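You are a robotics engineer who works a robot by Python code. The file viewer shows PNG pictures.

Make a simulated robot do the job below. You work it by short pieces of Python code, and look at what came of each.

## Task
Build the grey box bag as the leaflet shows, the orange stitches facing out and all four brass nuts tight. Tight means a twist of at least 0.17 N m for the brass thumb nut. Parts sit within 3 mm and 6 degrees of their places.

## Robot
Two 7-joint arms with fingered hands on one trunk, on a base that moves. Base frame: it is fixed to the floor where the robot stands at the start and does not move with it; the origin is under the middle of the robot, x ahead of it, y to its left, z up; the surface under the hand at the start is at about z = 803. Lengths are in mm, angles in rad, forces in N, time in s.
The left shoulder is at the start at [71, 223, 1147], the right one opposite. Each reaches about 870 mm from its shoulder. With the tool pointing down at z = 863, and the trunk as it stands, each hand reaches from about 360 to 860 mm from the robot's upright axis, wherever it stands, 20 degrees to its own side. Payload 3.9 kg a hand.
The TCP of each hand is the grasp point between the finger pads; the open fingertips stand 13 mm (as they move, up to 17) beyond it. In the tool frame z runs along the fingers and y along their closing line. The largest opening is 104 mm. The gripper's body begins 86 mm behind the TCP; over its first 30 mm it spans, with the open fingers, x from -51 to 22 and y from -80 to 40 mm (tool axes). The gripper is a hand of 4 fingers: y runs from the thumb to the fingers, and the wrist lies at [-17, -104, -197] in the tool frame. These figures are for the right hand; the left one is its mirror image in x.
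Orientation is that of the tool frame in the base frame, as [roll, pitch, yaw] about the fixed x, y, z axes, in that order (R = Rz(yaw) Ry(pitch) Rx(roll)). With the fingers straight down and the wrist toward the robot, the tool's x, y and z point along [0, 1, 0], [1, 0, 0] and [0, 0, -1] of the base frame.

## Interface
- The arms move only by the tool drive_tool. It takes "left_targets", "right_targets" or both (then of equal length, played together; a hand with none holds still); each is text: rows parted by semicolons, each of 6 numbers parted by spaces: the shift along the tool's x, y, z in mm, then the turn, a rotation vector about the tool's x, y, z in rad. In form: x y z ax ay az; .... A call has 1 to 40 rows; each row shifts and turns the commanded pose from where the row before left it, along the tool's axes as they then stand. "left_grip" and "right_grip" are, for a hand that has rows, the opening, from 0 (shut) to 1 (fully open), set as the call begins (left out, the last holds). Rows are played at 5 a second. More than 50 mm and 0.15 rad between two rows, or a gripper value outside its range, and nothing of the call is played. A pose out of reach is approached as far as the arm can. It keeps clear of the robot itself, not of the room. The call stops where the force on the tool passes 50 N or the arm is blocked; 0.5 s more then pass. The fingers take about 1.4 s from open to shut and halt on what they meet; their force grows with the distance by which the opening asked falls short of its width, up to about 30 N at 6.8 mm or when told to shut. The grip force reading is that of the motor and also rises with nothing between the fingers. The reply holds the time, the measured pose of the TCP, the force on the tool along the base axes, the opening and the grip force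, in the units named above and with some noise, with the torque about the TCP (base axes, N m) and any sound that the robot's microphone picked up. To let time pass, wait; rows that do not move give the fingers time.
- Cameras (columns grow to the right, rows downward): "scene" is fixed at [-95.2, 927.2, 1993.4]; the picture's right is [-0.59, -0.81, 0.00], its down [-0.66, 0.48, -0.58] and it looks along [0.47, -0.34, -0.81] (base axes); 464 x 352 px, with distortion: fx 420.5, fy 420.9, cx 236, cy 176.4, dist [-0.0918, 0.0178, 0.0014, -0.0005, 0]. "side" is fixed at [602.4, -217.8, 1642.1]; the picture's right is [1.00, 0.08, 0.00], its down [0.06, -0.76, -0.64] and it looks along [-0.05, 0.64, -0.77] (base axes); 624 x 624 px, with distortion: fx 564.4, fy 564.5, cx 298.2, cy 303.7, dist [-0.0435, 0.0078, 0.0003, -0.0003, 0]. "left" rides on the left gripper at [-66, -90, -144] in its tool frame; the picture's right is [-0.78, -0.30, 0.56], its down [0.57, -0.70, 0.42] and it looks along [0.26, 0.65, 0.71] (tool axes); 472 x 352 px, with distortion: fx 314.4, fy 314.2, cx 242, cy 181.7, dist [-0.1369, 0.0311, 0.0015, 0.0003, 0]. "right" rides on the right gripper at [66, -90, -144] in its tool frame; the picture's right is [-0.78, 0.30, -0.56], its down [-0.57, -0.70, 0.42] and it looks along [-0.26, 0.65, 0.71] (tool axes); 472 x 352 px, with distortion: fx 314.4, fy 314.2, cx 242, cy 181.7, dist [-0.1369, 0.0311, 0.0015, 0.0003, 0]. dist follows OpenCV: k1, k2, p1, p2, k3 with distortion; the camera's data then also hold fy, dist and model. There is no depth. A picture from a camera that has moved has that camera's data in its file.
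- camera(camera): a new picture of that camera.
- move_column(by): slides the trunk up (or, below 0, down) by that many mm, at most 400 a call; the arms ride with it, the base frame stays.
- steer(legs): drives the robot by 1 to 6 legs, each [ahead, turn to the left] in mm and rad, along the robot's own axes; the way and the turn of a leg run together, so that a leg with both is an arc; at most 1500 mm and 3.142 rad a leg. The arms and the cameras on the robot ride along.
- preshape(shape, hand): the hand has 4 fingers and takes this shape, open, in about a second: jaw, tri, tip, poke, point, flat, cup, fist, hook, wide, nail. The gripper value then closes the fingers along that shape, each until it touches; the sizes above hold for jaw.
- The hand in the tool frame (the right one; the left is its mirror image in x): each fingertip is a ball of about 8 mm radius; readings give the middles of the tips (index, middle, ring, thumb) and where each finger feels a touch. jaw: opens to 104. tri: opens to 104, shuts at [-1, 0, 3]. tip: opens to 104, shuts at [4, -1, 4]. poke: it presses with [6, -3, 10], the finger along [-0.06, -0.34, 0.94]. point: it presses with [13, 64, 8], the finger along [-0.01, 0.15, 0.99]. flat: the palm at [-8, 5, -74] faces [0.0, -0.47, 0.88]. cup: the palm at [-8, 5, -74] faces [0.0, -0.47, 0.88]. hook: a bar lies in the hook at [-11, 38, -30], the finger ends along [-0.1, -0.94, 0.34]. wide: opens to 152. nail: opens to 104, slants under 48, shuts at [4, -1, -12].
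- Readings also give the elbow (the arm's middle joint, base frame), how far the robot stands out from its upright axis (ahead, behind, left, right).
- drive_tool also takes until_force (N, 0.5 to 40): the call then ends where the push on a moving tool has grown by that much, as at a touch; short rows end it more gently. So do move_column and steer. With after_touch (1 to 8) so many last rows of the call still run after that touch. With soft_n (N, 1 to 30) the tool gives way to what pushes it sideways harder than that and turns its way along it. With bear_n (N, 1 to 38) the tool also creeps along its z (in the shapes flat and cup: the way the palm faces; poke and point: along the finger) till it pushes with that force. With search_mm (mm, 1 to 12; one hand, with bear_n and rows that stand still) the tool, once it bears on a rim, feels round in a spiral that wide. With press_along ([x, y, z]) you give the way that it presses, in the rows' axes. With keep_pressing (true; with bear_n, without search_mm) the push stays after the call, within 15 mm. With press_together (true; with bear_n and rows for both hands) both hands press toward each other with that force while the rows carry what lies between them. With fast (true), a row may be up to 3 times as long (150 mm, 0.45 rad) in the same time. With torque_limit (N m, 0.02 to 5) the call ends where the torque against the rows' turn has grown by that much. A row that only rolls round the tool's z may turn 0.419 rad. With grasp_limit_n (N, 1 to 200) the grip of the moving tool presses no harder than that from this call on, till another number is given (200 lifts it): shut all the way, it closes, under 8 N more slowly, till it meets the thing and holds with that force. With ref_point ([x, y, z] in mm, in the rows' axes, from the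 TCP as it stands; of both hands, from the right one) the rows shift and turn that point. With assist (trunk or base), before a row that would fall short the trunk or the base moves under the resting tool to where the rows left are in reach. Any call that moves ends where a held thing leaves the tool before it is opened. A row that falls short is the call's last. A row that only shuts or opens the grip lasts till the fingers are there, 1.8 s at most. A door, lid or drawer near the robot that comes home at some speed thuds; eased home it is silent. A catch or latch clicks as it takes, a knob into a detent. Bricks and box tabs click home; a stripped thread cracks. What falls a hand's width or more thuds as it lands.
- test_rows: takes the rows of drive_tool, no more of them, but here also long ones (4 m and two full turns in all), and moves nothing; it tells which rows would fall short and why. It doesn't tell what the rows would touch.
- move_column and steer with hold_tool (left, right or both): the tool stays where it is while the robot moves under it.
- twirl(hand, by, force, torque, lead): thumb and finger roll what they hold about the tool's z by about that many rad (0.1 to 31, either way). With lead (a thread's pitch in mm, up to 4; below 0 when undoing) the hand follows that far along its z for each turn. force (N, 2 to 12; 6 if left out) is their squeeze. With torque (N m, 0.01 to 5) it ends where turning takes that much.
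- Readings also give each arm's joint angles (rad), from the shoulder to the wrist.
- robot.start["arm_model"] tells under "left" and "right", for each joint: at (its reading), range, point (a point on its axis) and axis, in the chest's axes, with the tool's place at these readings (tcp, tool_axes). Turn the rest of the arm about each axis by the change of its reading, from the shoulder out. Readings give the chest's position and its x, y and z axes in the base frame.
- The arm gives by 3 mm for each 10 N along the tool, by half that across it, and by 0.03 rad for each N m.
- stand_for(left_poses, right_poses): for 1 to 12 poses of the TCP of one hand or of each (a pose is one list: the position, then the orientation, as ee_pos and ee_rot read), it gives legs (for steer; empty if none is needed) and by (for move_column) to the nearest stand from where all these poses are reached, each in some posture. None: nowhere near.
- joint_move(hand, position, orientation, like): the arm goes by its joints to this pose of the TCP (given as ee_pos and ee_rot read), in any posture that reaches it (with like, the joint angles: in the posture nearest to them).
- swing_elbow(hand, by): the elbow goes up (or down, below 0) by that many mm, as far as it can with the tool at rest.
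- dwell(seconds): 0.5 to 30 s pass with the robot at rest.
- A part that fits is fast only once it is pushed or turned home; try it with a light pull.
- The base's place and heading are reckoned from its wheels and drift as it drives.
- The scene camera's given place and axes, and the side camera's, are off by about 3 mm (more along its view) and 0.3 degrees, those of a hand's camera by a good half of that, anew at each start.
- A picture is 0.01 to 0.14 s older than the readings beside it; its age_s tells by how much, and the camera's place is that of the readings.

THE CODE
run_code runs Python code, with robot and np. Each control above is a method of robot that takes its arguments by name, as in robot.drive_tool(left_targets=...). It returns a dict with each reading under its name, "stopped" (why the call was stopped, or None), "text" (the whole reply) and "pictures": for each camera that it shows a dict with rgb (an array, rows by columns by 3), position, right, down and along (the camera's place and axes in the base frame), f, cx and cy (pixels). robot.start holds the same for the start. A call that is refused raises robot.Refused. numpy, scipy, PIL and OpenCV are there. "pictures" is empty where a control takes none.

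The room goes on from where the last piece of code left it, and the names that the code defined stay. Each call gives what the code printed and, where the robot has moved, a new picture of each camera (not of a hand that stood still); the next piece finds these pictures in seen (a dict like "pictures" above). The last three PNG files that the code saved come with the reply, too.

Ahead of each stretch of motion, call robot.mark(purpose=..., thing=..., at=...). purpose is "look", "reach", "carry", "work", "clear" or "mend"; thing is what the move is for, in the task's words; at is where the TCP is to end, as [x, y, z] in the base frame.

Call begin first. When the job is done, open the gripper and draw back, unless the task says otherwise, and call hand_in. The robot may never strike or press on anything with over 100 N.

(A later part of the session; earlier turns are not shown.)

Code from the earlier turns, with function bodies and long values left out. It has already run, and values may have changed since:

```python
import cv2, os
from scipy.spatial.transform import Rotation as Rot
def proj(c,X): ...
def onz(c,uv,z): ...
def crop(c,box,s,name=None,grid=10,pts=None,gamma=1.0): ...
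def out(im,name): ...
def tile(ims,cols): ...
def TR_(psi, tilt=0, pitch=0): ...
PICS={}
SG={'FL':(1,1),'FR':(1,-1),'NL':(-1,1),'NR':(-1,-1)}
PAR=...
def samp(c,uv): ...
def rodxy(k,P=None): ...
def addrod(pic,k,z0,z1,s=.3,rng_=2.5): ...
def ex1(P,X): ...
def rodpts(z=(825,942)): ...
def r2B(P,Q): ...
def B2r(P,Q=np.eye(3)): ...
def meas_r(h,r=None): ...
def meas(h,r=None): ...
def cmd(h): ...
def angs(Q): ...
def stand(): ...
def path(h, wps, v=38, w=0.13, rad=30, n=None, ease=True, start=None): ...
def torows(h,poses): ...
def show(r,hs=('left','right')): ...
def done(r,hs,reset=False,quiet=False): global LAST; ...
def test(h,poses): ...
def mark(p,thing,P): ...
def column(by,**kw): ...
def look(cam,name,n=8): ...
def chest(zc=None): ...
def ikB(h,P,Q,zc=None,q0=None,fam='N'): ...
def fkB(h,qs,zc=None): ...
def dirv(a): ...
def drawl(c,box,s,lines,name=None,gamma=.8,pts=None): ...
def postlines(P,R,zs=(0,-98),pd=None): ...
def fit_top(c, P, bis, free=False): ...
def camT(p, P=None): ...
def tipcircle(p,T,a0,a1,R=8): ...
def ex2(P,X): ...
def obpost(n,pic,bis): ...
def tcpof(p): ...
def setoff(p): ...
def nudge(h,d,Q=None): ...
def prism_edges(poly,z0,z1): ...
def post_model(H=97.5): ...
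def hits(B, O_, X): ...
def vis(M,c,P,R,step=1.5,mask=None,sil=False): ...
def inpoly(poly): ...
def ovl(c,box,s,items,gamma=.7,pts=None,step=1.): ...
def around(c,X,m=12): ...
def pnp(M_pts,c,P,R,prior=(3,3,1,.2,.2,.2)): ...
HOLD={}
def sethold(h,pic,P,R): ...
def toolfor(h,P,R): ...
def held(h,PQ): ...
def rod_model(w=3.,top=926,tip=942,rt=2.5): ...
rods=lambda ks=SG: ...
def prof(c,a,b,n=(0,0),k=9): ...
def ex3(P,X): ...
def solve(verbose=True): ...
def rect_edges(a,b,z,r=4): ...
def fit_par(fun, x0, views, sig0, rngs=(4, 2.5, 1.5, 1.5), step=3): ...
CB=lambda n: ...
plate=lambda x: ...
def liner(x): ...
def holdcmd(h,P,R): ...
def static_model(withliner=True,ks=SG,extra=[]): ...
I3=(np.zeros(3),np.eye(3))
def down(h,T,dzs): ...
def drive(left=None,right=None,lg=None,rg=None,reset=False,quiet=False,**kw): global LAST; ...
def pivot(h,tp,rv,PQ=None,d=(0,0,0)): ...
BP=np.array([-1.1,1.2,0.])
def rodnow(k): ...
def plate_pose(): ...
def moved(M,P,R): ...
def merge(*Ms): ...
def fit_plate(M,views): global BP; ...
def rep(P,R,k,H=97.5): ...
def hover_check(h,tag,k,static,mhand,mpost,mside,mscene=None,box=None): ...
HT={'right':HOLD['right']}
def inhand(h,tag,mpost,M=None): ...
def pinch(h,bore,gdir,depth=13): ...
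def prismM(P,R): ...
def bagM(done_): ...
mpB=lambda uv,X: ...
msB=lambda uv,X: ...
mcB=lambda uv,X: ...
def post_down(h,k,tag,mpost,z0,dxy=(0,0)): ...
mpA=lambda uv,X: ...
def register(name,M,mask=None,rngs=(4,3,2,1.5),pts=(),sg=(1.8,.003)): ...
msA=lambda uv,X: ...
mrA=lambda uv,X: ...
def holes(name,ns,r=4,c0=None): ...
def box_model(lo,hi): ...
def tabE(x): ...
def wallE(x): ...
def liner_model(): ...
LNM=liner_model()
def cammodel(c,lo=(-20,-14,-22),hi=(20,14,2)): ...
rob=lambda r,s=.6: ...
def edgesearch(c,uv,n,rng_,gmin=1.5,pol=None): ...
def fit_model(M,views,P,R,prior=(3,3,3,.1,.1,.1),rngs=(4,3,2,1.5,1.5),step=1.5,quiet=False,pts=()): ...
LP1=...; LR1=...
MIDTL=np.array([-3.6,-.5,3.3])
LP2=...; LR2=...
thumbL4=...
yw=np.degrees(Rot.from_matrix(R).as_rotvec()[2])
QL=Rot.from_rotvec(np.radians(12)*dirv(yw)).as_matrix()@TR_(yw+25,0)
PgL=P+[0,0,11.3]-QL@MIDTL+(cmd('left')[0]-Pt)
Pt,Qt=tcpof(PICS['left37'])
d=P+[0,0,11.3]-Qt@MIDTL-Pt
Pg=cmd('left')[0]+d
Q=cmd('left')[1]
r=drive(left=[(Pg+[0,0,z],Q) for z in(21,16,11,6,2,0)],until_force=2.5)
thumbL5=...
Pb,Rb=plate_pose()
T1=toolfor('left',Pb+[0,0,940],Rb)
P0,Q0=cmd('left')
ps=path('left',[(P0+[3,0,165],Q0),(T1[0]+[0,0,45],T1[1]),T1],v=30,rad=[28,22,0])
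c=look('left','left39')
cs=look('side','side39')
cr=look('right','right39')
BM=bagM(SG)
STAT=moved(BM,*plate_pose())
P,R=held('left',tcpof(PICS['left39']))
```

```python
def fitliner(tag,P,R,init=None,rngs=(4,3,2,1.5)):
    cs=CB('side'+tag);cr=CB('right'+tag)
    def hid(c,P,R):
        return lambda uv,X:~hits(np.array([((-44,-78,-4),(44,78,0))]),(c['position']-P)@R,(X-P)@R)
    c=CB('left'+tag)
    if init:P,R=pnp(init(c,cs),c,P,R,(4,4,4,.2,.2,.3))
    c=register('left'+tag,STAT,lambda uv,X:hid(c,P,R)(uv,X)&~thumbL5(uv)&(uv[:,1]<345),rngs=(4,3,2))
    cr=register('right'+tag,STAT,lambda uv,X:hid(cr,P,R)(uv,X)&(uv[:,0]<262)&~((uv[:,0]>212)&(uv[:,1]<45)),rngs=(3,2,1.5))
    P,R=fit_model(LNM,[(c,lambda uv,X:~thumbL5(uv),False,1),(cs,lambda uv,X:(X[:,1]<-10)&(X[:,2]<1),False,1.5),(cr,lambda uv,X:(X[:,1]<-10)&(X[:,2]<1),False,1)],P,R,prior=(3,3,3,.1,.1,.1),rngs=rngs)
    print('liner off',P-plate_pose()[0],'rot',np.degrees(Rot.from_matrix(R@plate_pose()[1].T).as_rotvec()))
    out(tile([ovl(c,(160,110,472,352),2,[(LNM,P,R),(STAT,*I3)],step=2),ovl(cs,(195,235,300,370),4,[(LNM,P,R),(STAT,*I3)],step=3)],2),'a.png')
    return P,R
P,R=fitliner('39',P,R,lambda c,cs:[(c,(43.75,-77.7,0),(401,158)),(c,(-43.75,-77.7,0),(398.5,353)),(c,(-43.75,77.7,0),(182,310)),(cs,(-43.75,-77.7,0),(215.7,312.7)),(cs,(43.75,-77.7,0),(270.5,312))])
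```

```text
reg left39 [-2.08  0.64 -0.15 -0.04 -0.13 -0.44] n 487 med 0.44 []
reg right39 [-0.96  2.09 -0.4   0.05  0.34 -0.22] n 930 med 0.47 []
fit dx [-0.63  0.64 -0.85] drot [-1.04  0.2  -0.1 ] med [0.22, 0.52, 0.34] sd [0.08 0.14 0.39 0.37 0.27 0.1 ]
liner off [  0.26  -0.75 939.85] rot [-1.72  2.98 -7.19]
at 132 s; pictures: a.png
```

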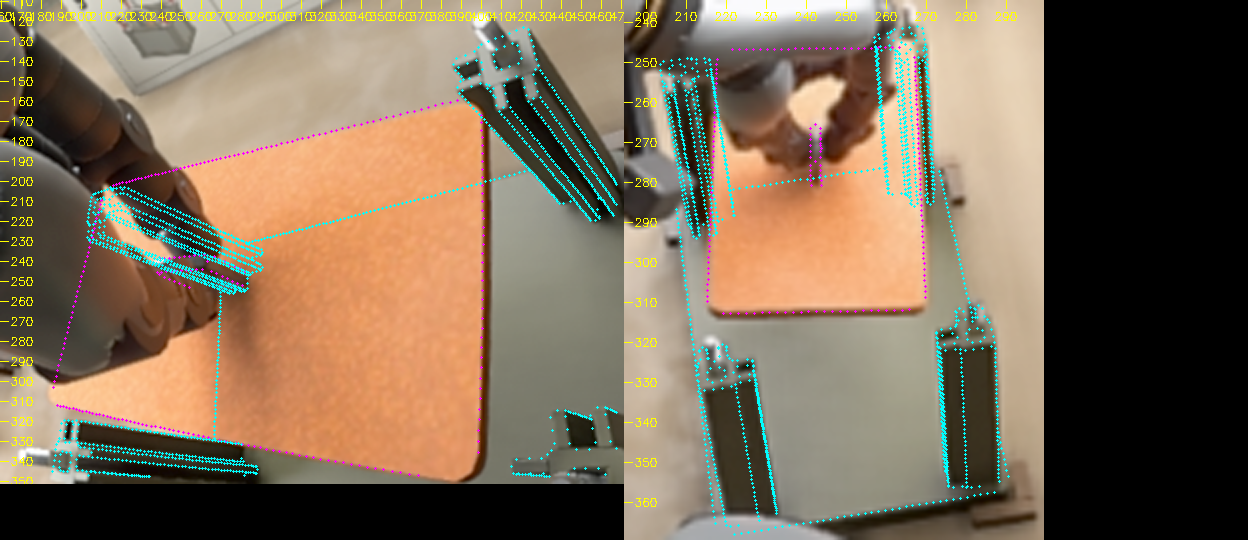

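```python
sethold('left','left39',P,R);HT['left']=HOLD['left'];holdcmd('left',P,R)
T=toolfor('left',Pb+[0,0,933],Rb);print(T[0],angs(T[1]))
drive(left=path('left',[(T[0]+[0,0,5],T[1]),T],w=.06,v=8,rad=3))
for k in('left','side','right'):look(k,k+'40')
PAR['n:left40']=PAR['n:left39'].copy();PAR['n:right40']=PAR['n:right39'].copy()
HOLD['left']=HT['left'];P,R=held('left',tcpof(PICS['left40']))
P,R=fitliner('40',P,R,rngs=(6,4,3,2,1.5));sethold('left','left40',P,R)
```

```text
hold [-5.67 -2.96 15.93] [166.43  -2.19 123.59]
[ -2.96   3.93 950.28] [32.73 10.29 -9.01]
L t 132.8 P [ -1.8   3.  950.2] ang [32.9  10.15 -8.89] dP [ 1.1 -1.  -0.1] dR [-0.18  0.03  0.14] F [-0.  -0.5 -0.4] M [-0.02 -0.03 -0.02] w 1.5 g 9.7 
   q [0.295, 0.25, -1.161, 1.716, -0.405, -1.913, 1.644] elb [-257.  225. 1108.] tips [[-7.1, 7.8, 3.1], [11.0, -2.4, -57.5], [30.6, -4.1, -63.5], [0.1, -6.3, 1.1]]
   >> left_touch: [[-4.6, 3.2, 3.3], -, -, [-2.6, -1.2, 3.1]]
   >> left joints allow a turn about the tool's z of: [5.411, -0.349]
reg left40 [-2.42  1.57 -0.15  0.06 -0.12 -0.35] n 477 med 0.47 []
reg right40 [-0.66  1.65 -0.45  0.12  0.29 -0.13] n 915 med 0.48 []
fit dx [-0.34  1.01  1.52] drot [0.57 1.22 0.45] med [0.24, 0.36, 0.49] sd [0.08 0.15 0.4  0.38 0.31 0.11]
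liner off [  0.13   0.37 933.8 ] rot [0.2  1.37 0.26]
hold [-5.62 -3.01 14.63] [166.9   -3.48 123.51]
at 133 s; pictures: scene, left, side, a.png
```

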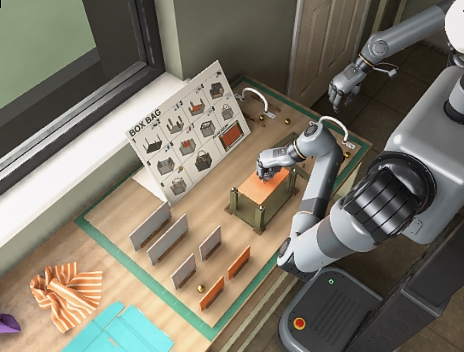

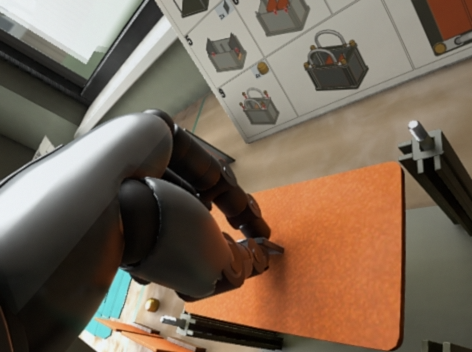

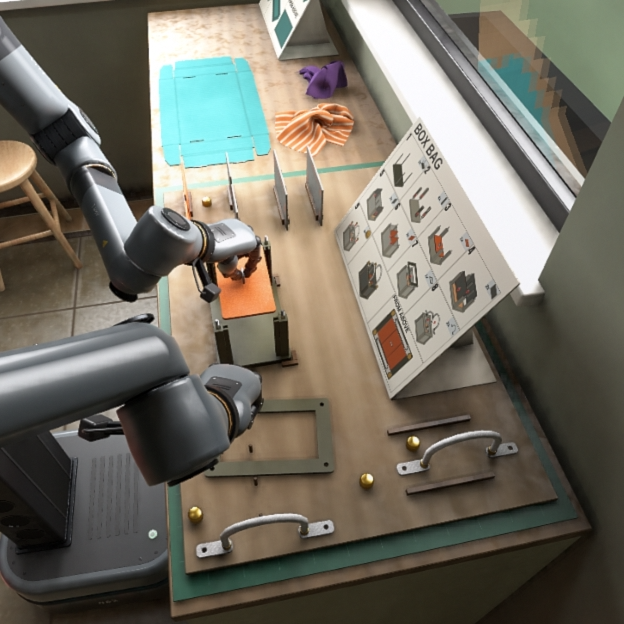

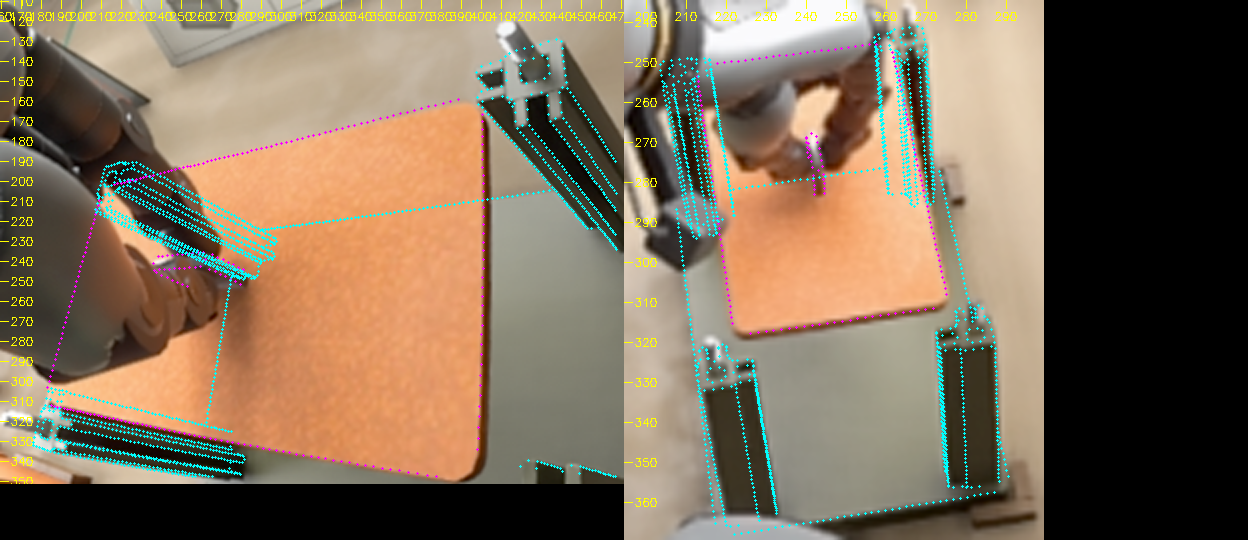

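```python
HT['left']=HOLD['left'];holdcmd('left',P,R)
T=toolfor('left',Pb+[0,0,831],Rb);print(T[0],angs(T[1]))
tip=np.r_[rodnow('NR'),945]
for n,p in(('cam',(-66,-90,-144)),('strut',(-40,-85,-152)),('ring',(17,-70,-152)),('wrist',(17,-104,-197)),('thumb',(0,-65,-90)),('knuckle',(40,60,-60))):
    X=T[0]+T[1]@np.array(p,float);print(n,X.round(),[round(float(np.linalg.norm(X-np.r_[rodnow(k),min(X[2],945)]))) for k in SG])
print('NR tip in tool',(tip-T[0])@T[1])
```

```text
[ -3.47   3.63 847.43] [ 32.62   9.37 -10.06]
cam [ -50. -131.  961.] [243, 112, 221, 47]
strut [ -60. -109.  974.] [229, 118, 200, 37]
ring [-80. -55. 986.] [199, 141, 151, 58]
wrist [-110.  -83. 1023.] [249, 180, 197, 97]
thumb [-63. -52. 924.] [181, 120, 141, 36]
knuckle [ 21.  54. 923.] [46, 144, 83, 159]
NR tip in tool [ -30.13  -72.58 -118.45]
at 133 s; pictures: none, as the robot has not moved
```

```python
T=toolfor('left',Pb+[0,0,933],Rb)
r=drive(left=down('left',T,list(np.arange(3,78,5))),until_force=2.5)
for k in('left','side','right','scene'):look(k,k+'41')
P,R=held('left',cmd('left'));print(P)
out(tile([ovl(CB('side41'),(185,255,305,380),5,[(LNM,P,R)],step=3),crop(CB('right41'),(125,10,265,160),5,gamma=.7)],2),'a.png')
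out(ovl(CB('left41'),(140,60,472,352),3,[(LNM,P,R),(STAT,*I3)],step=2),'b.png')
```

```text
L t 136.3 P [ -3.5   2.  875.7] ang [ 32.59   9.55 -10.26] dP [-0.1 -1.7 -0.7] dR [ 0.26 -0.08  0.  ] F [-0.2  0.1 -0.1] M [-0.02 -0.    0.01] w 1.4 g 10.3 
   q [0.278, 0.229, -1.227, 1.497, -0.421, -1.744, 1.789] elb [-269.  218. 1102.] tips [[-7.1, 7.8, 3.1], [11.0, -2.4, -57.5], [30.6, -4.1, -63.5], [0.1, -6.3, 1.1]]
   >> left_touch: [[-4.8, 2.6, 2.9], -, -, [-2.7, -0.8, 3.5]]
   >> left joints allow a turn about the tool's z of: [5.236, -0.698]
[ -1.27   1.24 860.  ]
at 136 s; pictures: scene, left, side, a.png, b.png
```

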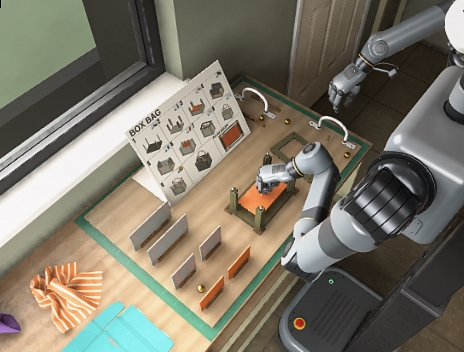

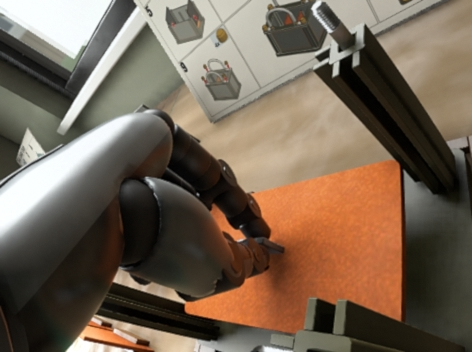

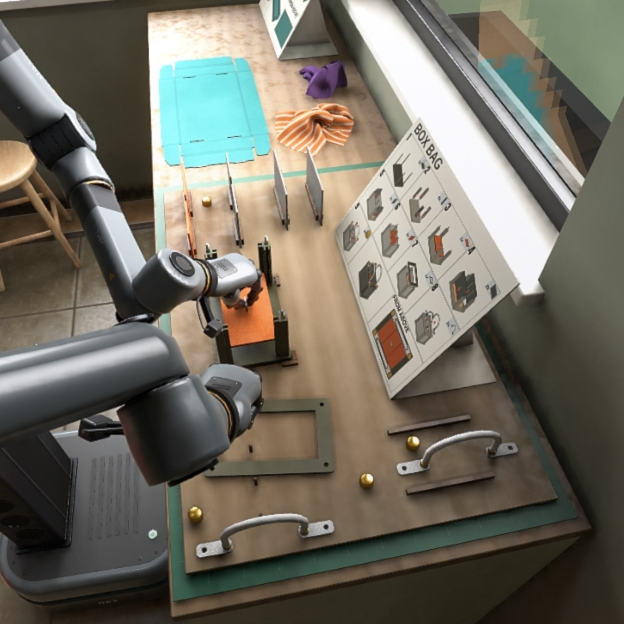

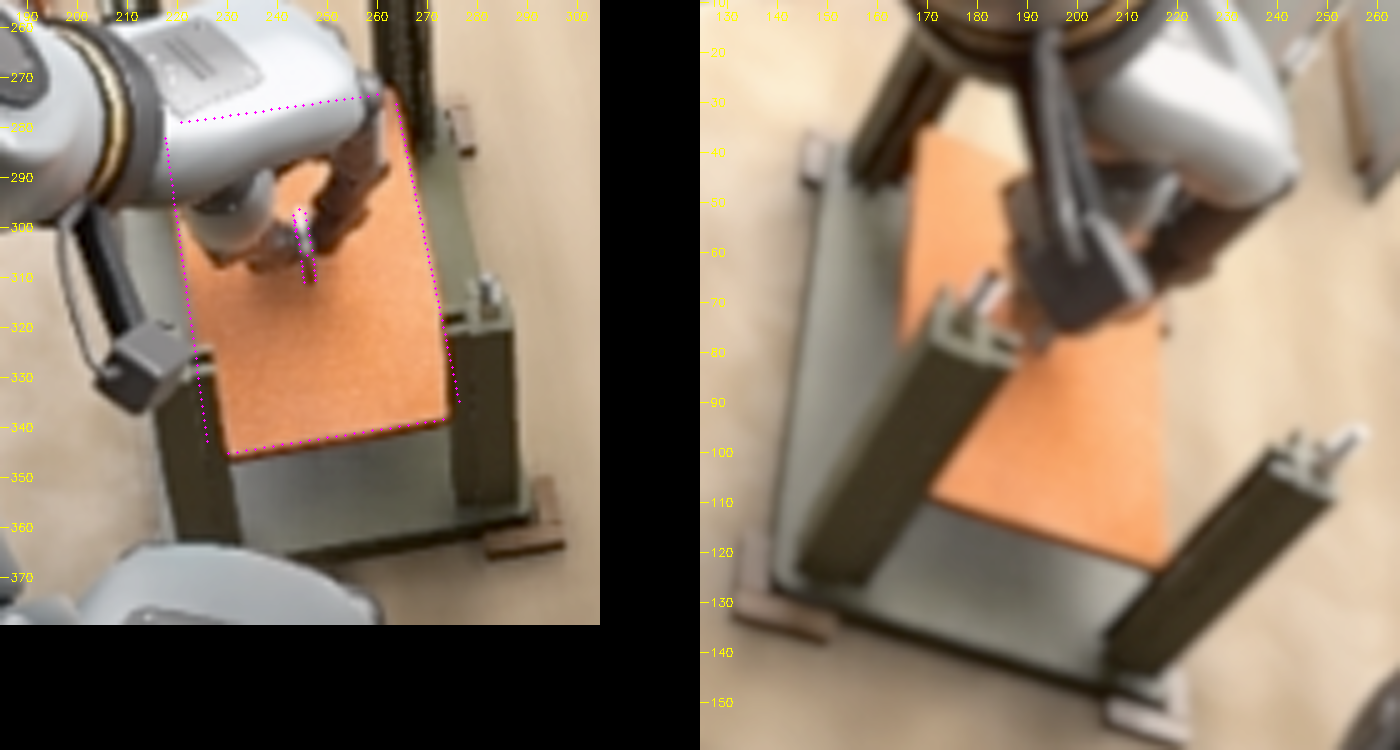

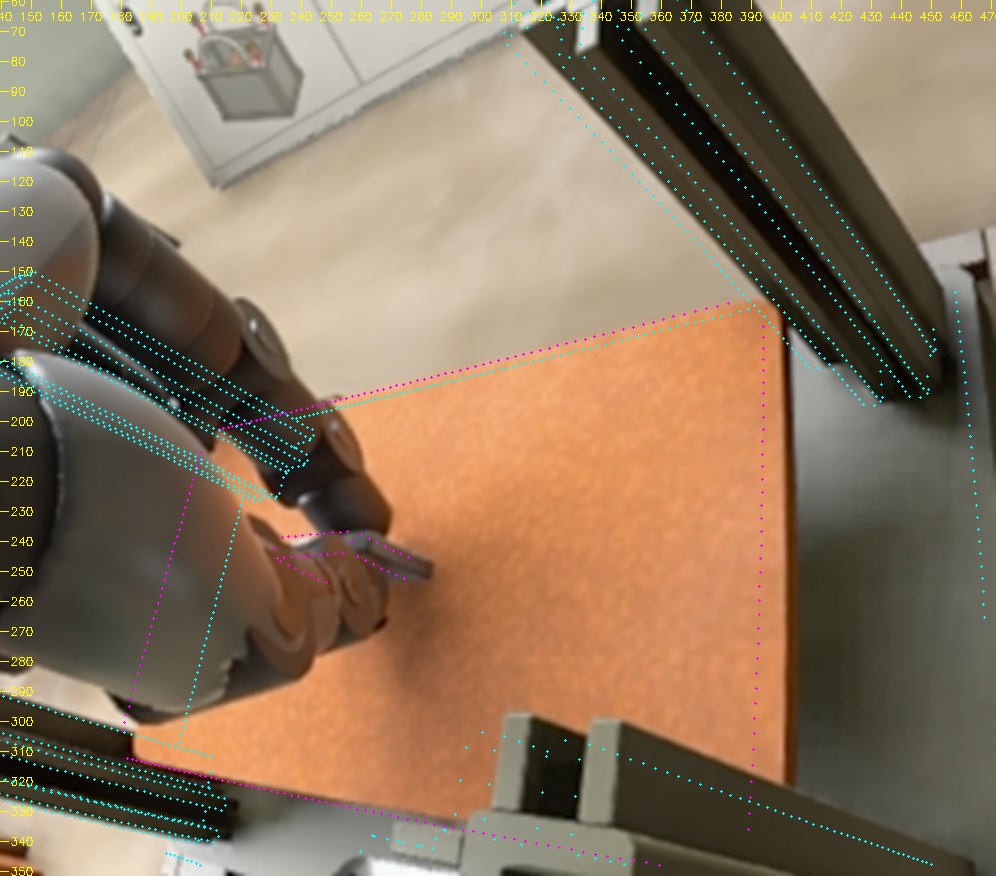

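```python
names=['look','CB','camT','tcpof','proj','onz','tri','ray','crop','ovl','around','tile','out','TR_','angs','dirv','cmd','meas','path','drive','test','torows','down','nudge','pivot','column','done','mark','sethold','holdcmd','toolfor','held','inhand','plate_pose','evalp','fit_model','pnp','register','box_model','rect_edges','prism_edges','merge','moved','fitliner','fit_plate','fit_par','edgesearch','rodnow','ortho','inpoly','blob','hits','holes']
T=cmd('left');print(T[0],angs(T[1]),held('left',T)[0],plate_pose()[0])
T=(T[0]+[0,.8,0],T[1])
mark('carry','orange floor',T[0]-[0,0,29])
r=drive(left=down('left',T,[4,9,14,19,23,26,28,30,31.5,33]),until_force=2.5)
print(r['text'])
cs=look('side','side42');cl=look('left','left42');cr=look('right','right42')
Pl,Rl=held('left',meas('left'));print(Pl)
out(tile([crop(cl,(0,0,472,352),2,gamma=.7,grid=50),crop(cr,(0,0,472,352),2,gamma=.7,grid=50)],2),'a.png')
out(ovl(cs,(180,220,330,390),6,[(LNM,np.r_[BP[:2],831],plate_pose()[1])],step=3),'b.png')
```

```text
[ -3.47   3.63 876.43] [ 32.62   9.37 -10.06] [ -1.27   1.24 860.  ] [-1.27  1.24  0.  ]
L t 138.8 P [ -3.5   3.4 846.4] ang [ 32.59   9.55 -10.26] dP [ 0. -1.  0.] dR [ 0.26 -0.08  0.  ] F [ 0.5 -0.9  0.7] M [-0.02 -0.05 -0.01] w 2.6 g 10.4 
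   q [0.271, 0.206, -1.241, 1.398, -0.428, -1.677, 1.836] elb [-268.  214. 1101.] tips [[-7.1, 7.8, 3.1], [11.0, -2.4, -57.5], [30.6, -4.1, -63.5], [-1.1, -6.0, 2.3]]
   >> left_touch: [[-4.4, 3.4, 3.2], -, -, [-3.4, -1.1, 2.8]]
   >> left joints allow a turn about the tool's z of: [5.236, -0.524]
   >> stopped in row 10 (left hand): the force on the tool changed by as much as was asked; the commanded pose now lies on the row's line, as far along as the tool got
time: 138.8
left_ee_pos: [443.1, 420.9, 846.4]
left_ee_rot: [2.96, -0.164, 2.441]
left_contact_force: [0.7, -0.7, 0.7]
left_moment: [-0.01, -0.05, -0.01]
left_width: 2.6
left_grasp_force: 10.4
left_shape: tip
left_fingertips: [[-7.1, 7.8, 3.1], [11.0, -2.4, -57.5], [30.6, -4.1, -63.5], [-1.1, -6.0, 2.3]]
left_touch: [[-4.4, 3.4, 3.2], -, -, [-3.4, -1.1, 2.8]]
left_joint angles: [0.271, 0.206, -1.241, 1.398, -0.428, -1.677, 1.836]
left_elbow: [131.2, 553.2, 1100.9]
right_ee_pos: [481.3, 89.4, 1033.1]
right_ee_rot: [3.141, 0.003, 2.975]
right_contact_force: [-1.0, 0.2, 0.4]
right_moment: [-0.01, 0.01, 0.0]
right_width: 24.1
right_grasp_force: 0.0
right_shape: tip
right_fingertips: [[9.0, 20.1, 3.6], [-11.0, -2.5, -45.2], [-30.7, -6.9, -53.3], [-0.3, -20.7, 3.1]]
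right_joint angles: [1.447, 1.854, -2.023, 2.33, 2.014, -0.415, -0.916]
right_elbow: [278.2, -185.6, 1464.2]
left joints allow a turn about the tool's z of: [5.236, -0.524]
trunk travel left (down, up): [-830.0, 110.0]
robot x, y, heading: [36.6, 264.4, 0.252]
stands out: [471.0, 243.0, 321.0, 574.0]
chest position: [36.8, 267.4, 1376.6]
chest axes: [[0.9688, 0.2477, 0.0], [-0.2477, 0.9688, 0.0001], [0.0, -0.0001, 1.0]]
stops so far: 1
stopped in row 10 (left hand): the force on the tool changed by as much as was asked; the commanded pose now lies on the row's line, as far along as the tool got
[ -1.23   1.09 829.96]
at 139 s; pictures: scene, left, side, a.png, b.png
```

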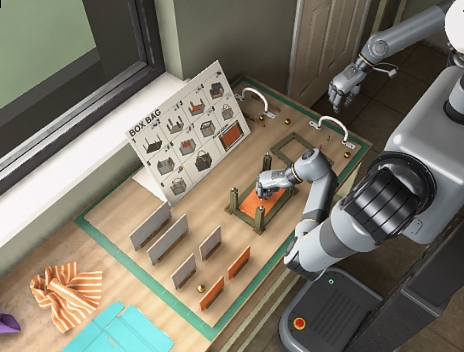

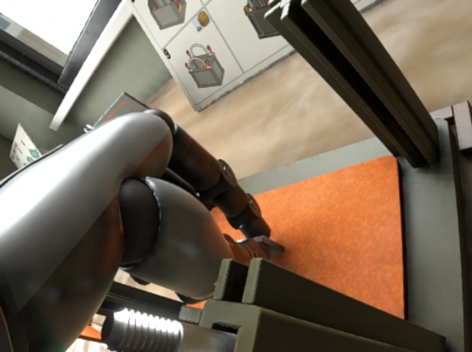

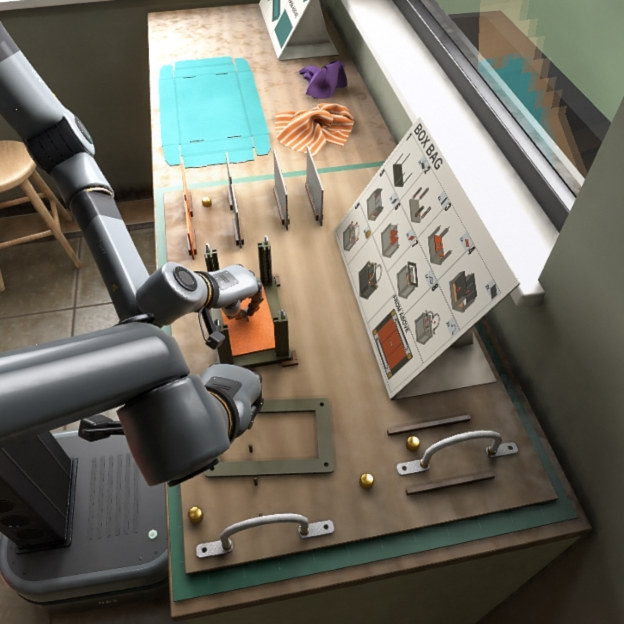

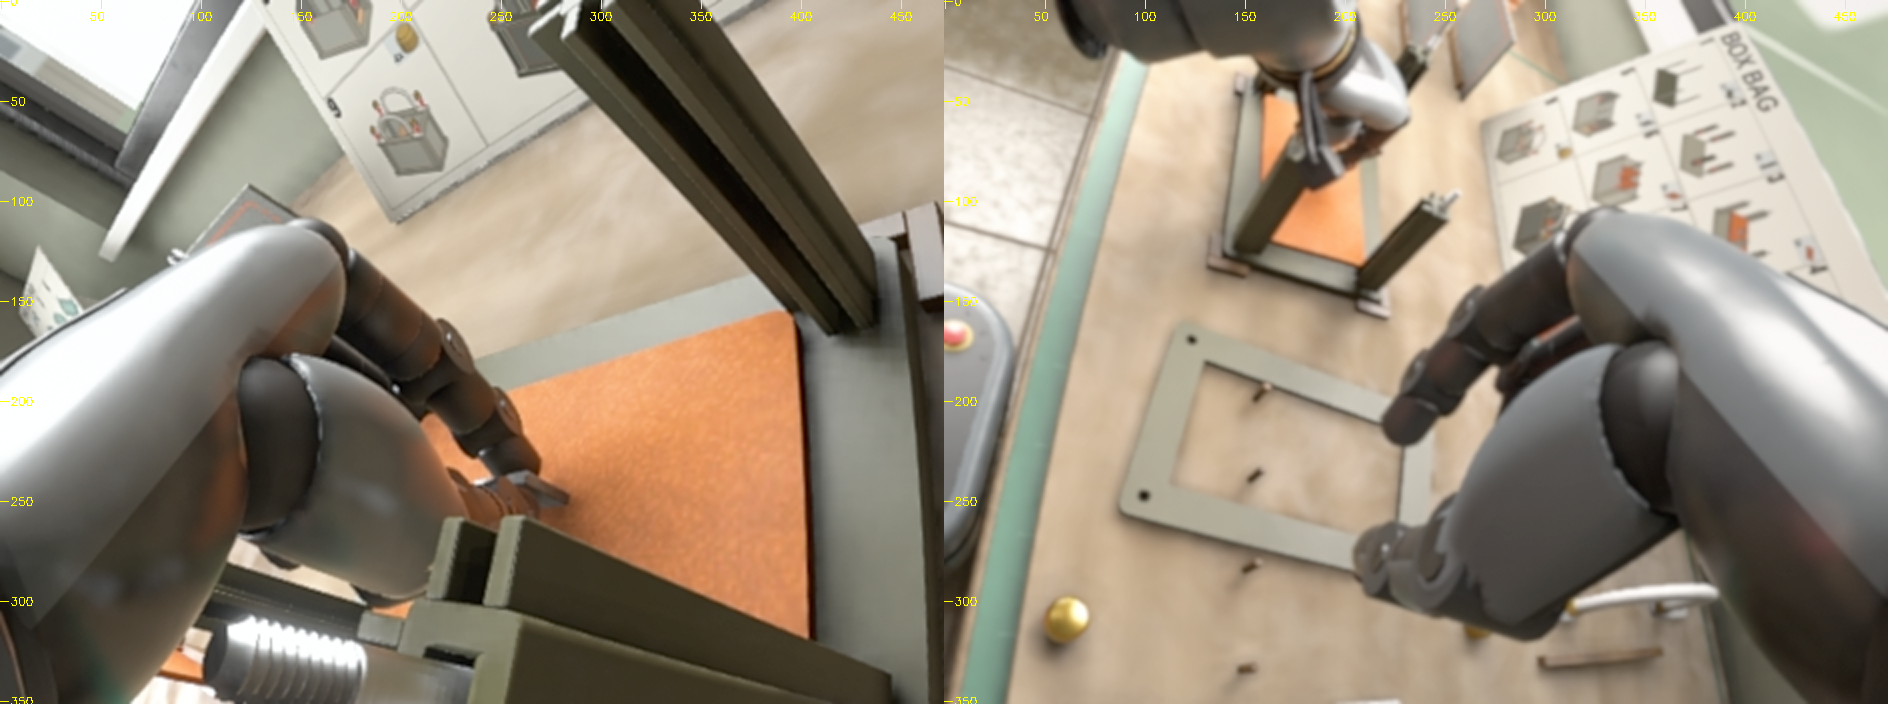

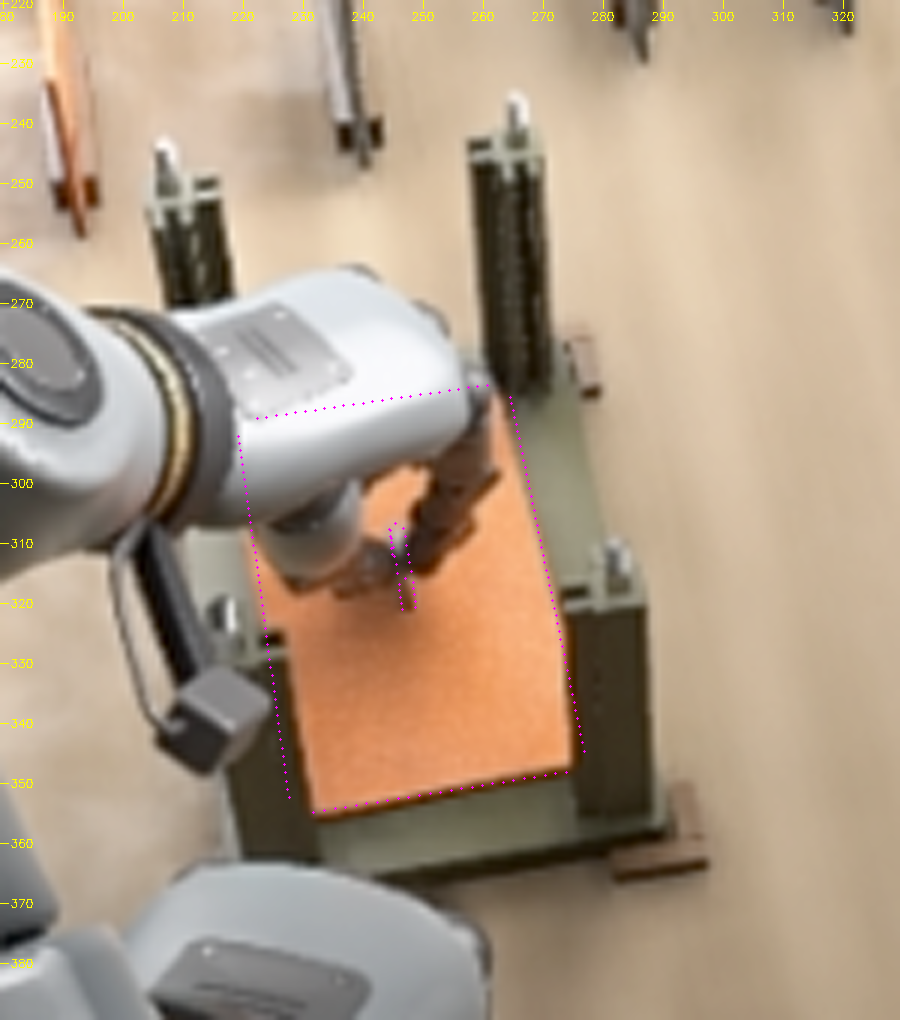

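```python
Pl=np.r_[BP[:2],831.];Rl=plate_pose()[1]
cs=CB('side42');cr=CB('right42');cl=CB('left42')
mL=lambda uv:~inpoly([(0,160),(120,100),(180,110),(290,250),(270,250),(450,330),(450,352),(0,352)])(uv)
def hid(c,P,R):
    return lambda uv,X:~hits(np.array([((-44,-78,-4),(44,78,0))]),(c['position']-P)@R,(X-P)@R)
cl=register('left42',STAT,lambda uv,X:hid(cl,Pl,Rl)(uv,X)&mL(uv)&(X[:,0]>0),rngs=(5,4,3,2))
P,R=fit_model(LNM,[(cl,lambda uv,X:mL(uv),False,1),(cs,lambda uv,X:(X[:,2]<1)&(uv[:,0]>232)&(uv[:,0]<272)&(uv[:,1]>296),False,1.5)],Pl,Rl,prior=(3,3,.3,.005,.005,.1),rngs=(4,3,2,1.5))
print(P-Pl)
out(tile([ovl(cl,(160,0,472,352),3,[(LNM,P,R),(STAT,*I3)],step=2),ovl(cs,(195,235,300,370),7,[(LNM,P,R),(STAT,*I3)],step=3)],2),'a.png')
```

```text
reg left42 [-4.34 -2.42 -1.09  0.84 -0.92 -0.02] n 293 med 0.45 []
fit dx [-0.67  1.23 -0.42] drot [0.19 0.15 2.41] med [0.13, 0.13] sd [0.19 0.27 0.24 0.24 0.26 0.23]
[-0.67  1.23 -0.42]
at 139 s; pictures: a.png
```

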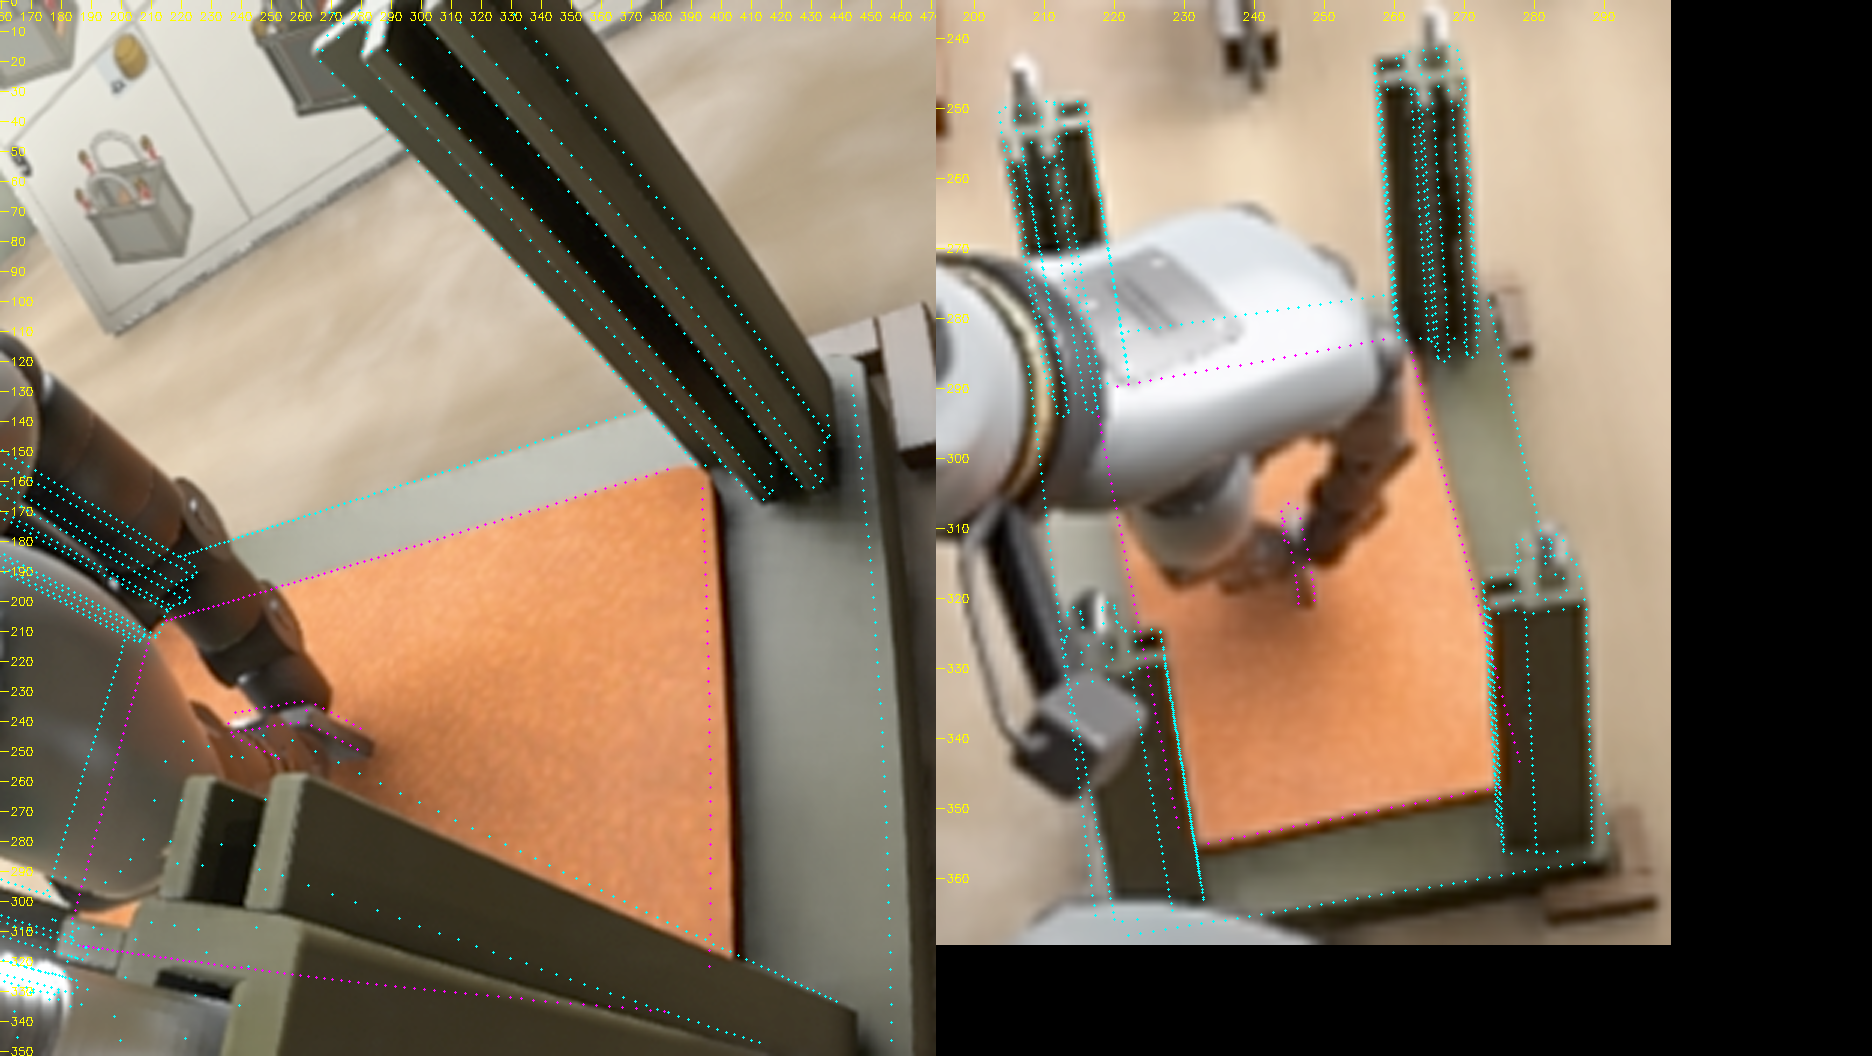

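```python
def lineon(c,a,b,z,rg=4,n=30):
    a,b=np.array(a,float),np.array(b,float);uv=a+np.linspace(0,1,n)[:,None]*(b-a);t=(b-a)/np.linalg.norm(b-a);nn=np.tile([-t[1],t[0]],(n,1))
    off,w=edgesearch(c,uv,nn,rg);X=onz(c,uv+off[:,None]*nn,z)[w>0];m=np.median(X,0);d=np.linalg.svd(X-X.mean(0))[2][0]
    return X.mean(0),(np.degrees(np.arctan2(d[1],d[0]))+45)%90-45,np.std((X-X.mean(0))@[-d[1],d[0],0])
print('liner far',lineon(cl,(255,193),(380,157),831))
print('plate far',lineon(cl,(250,176),(370,138),827))
print('liner right',lineon(cl,(396.5,175),(402.5,310),831,2))
print('plate right',lineon(cl,(445,135),(462,335),827))
print('side liner far',lineon(cs,(264.5,289),(270.8,316),831,1.5))
print('side plate far',lineon(cs,(275,287),(279.5,307),827,1.5))
print('side liner near',lineon(cs,(221,306),(224,322),831,1.5))
print('side liner right',lineon(cs,(235,354.3),(272,347.5),831,1.5))
print('side plate right',lineon(cs,(250,363),(280,358),827,1.5))
out(crop(cl,(330,100,472,352),4,gamma=.6),'a.png')
```

```text
liner far (array([ 42.52, -24.17, 831.  ]), np.float64(2.505958297743291), np.float64(0.053131298166197875))
plate far (array([ 62.62, -11.68, 827.  ]), np.float64(-0.40653349463269706), np.float64(0.2844195875723947))
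liner right (array([ -2.15, -78.03, 831.  ]), np.float64(3.6202841960450485), np.float64(0.034165225878418984))
plate right (array([  3.21, -98.92, 827.  ]), np.float64(2.103684518975058), np.float64(0.7034120414855787))
side liner far (array([ 40.75,  29.76, 831.  ]), np.float64(3.0994511828621967), np.float64(0.1472604019123111))
side plate far (array([ 63.71,  42.51, 827.  ]), np.float64(0.2995976382521093), np.float64(0.5371889841225593))
side liner near (array([-45.51,  17.97, 831.  ]), np.float64(-2.533404750838443), np.float64(1.197702796889134))
side liner right (array([  0.27, -75.67, 831.  ]), np.float64(3.2117527044503547), np.float64(0.16641152246144872))
side plate right (array([ 17.23, -98.44, 827.  ]), np.float64(-0.22047114562425918), np.float64(0.12809661010523887))
at 139 s; pictures: a.png
```

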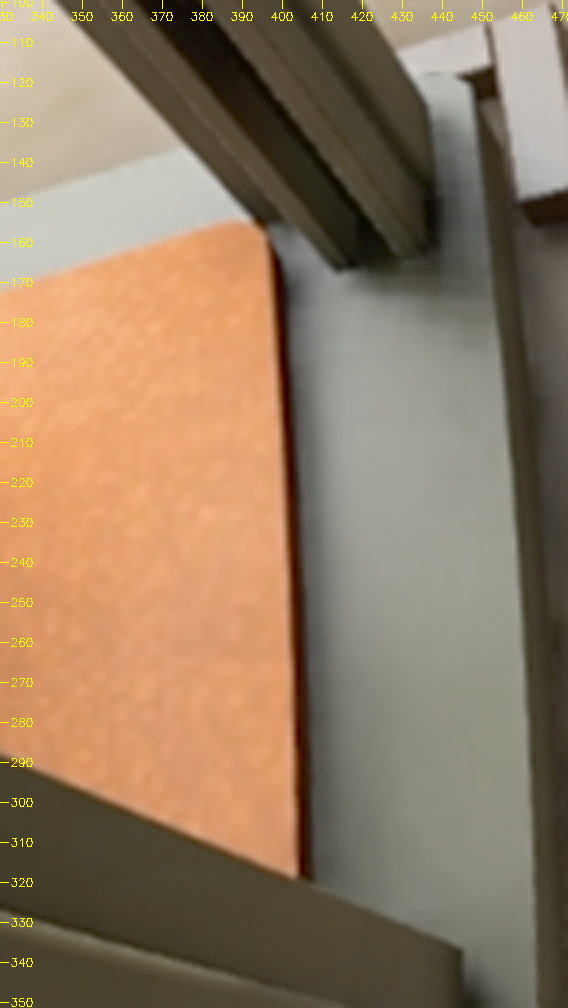

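```python
T=cmd('left');c0=np.r_[BP[:2],831.]+[-.5,.6,0];tp=(c0-T[0])@T[1]
T1=pivot('left',tp,(0,0,-1.2),T,(0.2,-.2,1.6));T2=pivot('left',tp,(0,0,-3.0),T,(.5,-.5,1.6));T3=pivot('left',tp,(0,0,-3.0),T,(.5,-.5,.6))
mark('work','orange floor',T3[0])
r=drive(left=[T1,T2,T3])
cs=look('side','side43');cl=look('left','left43')
def snap_line(c,P0,P1,rg=3):
    a,b=proj(c,np.array([P0,P1]));return lineon(c,a,b,P0[2],rg)
print('side far',snap_line(cs,(42.5,10,831),(42.5,65,831),2));print('side right',snap_line(cs,(-35,-76.5,831),(35,-76.5,831),1.5))
print('left far',snap_line(cl,(42.5,-62,831),(42.5,0,831),8));print('plate far',snap_line(cl,(63.2,-52,827),(63.2,10,827),6))
out(tile([ovl(cl,(160,0,472,352),3,[(LNM,Pl,Rl),(STAT,*I3)],step=2),ovl(cs,(195,235,300,370),7,[(LNM,Pl,Rl),(STAT,*I3)],step=3)],2),'a.png')
```

```text
L t 139.5 P [ -1.4   3.4 847. ] ang [ 29.67   9.49 -10.32] dP [ 1.4 -0.7  0. ] dR [ 0.24 -0.17  0.07] F [-0.2  1.1  0.1] M [-0.   -0.01 -0.04] w 2.7 g 9.7 
   q [0.271, 0.232, -1.253, 1.422, -0.433, -1.648, 1.81] elb [-270.  217. 1102.] tips [[-7.1, 7.8, 3.1], [11.0, -2.4, -57.5], [30.6, -4.1, -63.5], [-1.1, -6.0, 2.3]]
   >> left_touch: [[-5.2, 3.3, 3.4], -, -, [-4.1, -1.1, 2.5]]
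   >> left joints allow a turn about the tool's z of: [2.269, -0.698]
side far (array([ 41.06,  37.1 , 831.  ]), np.float64(3.816132724032798), np.float64(0.17664677332110582))
side right (array([ -0.07, -75.72, 831.  ]), np.float64(2.0213393058009856), np.float64(1.27641477558238))
left far (array([ 44.67, -32.39, 831.  ]), np.float64(3.5722960979944105), np.float64(0.06218860161359913))
plate far (array([ 61.88, -23.4 , 827.  ]), np.float64(0.45809388669152895), np.float64(0.19188238190776982))
at 140 s; pictures: scene, side, a.png
```

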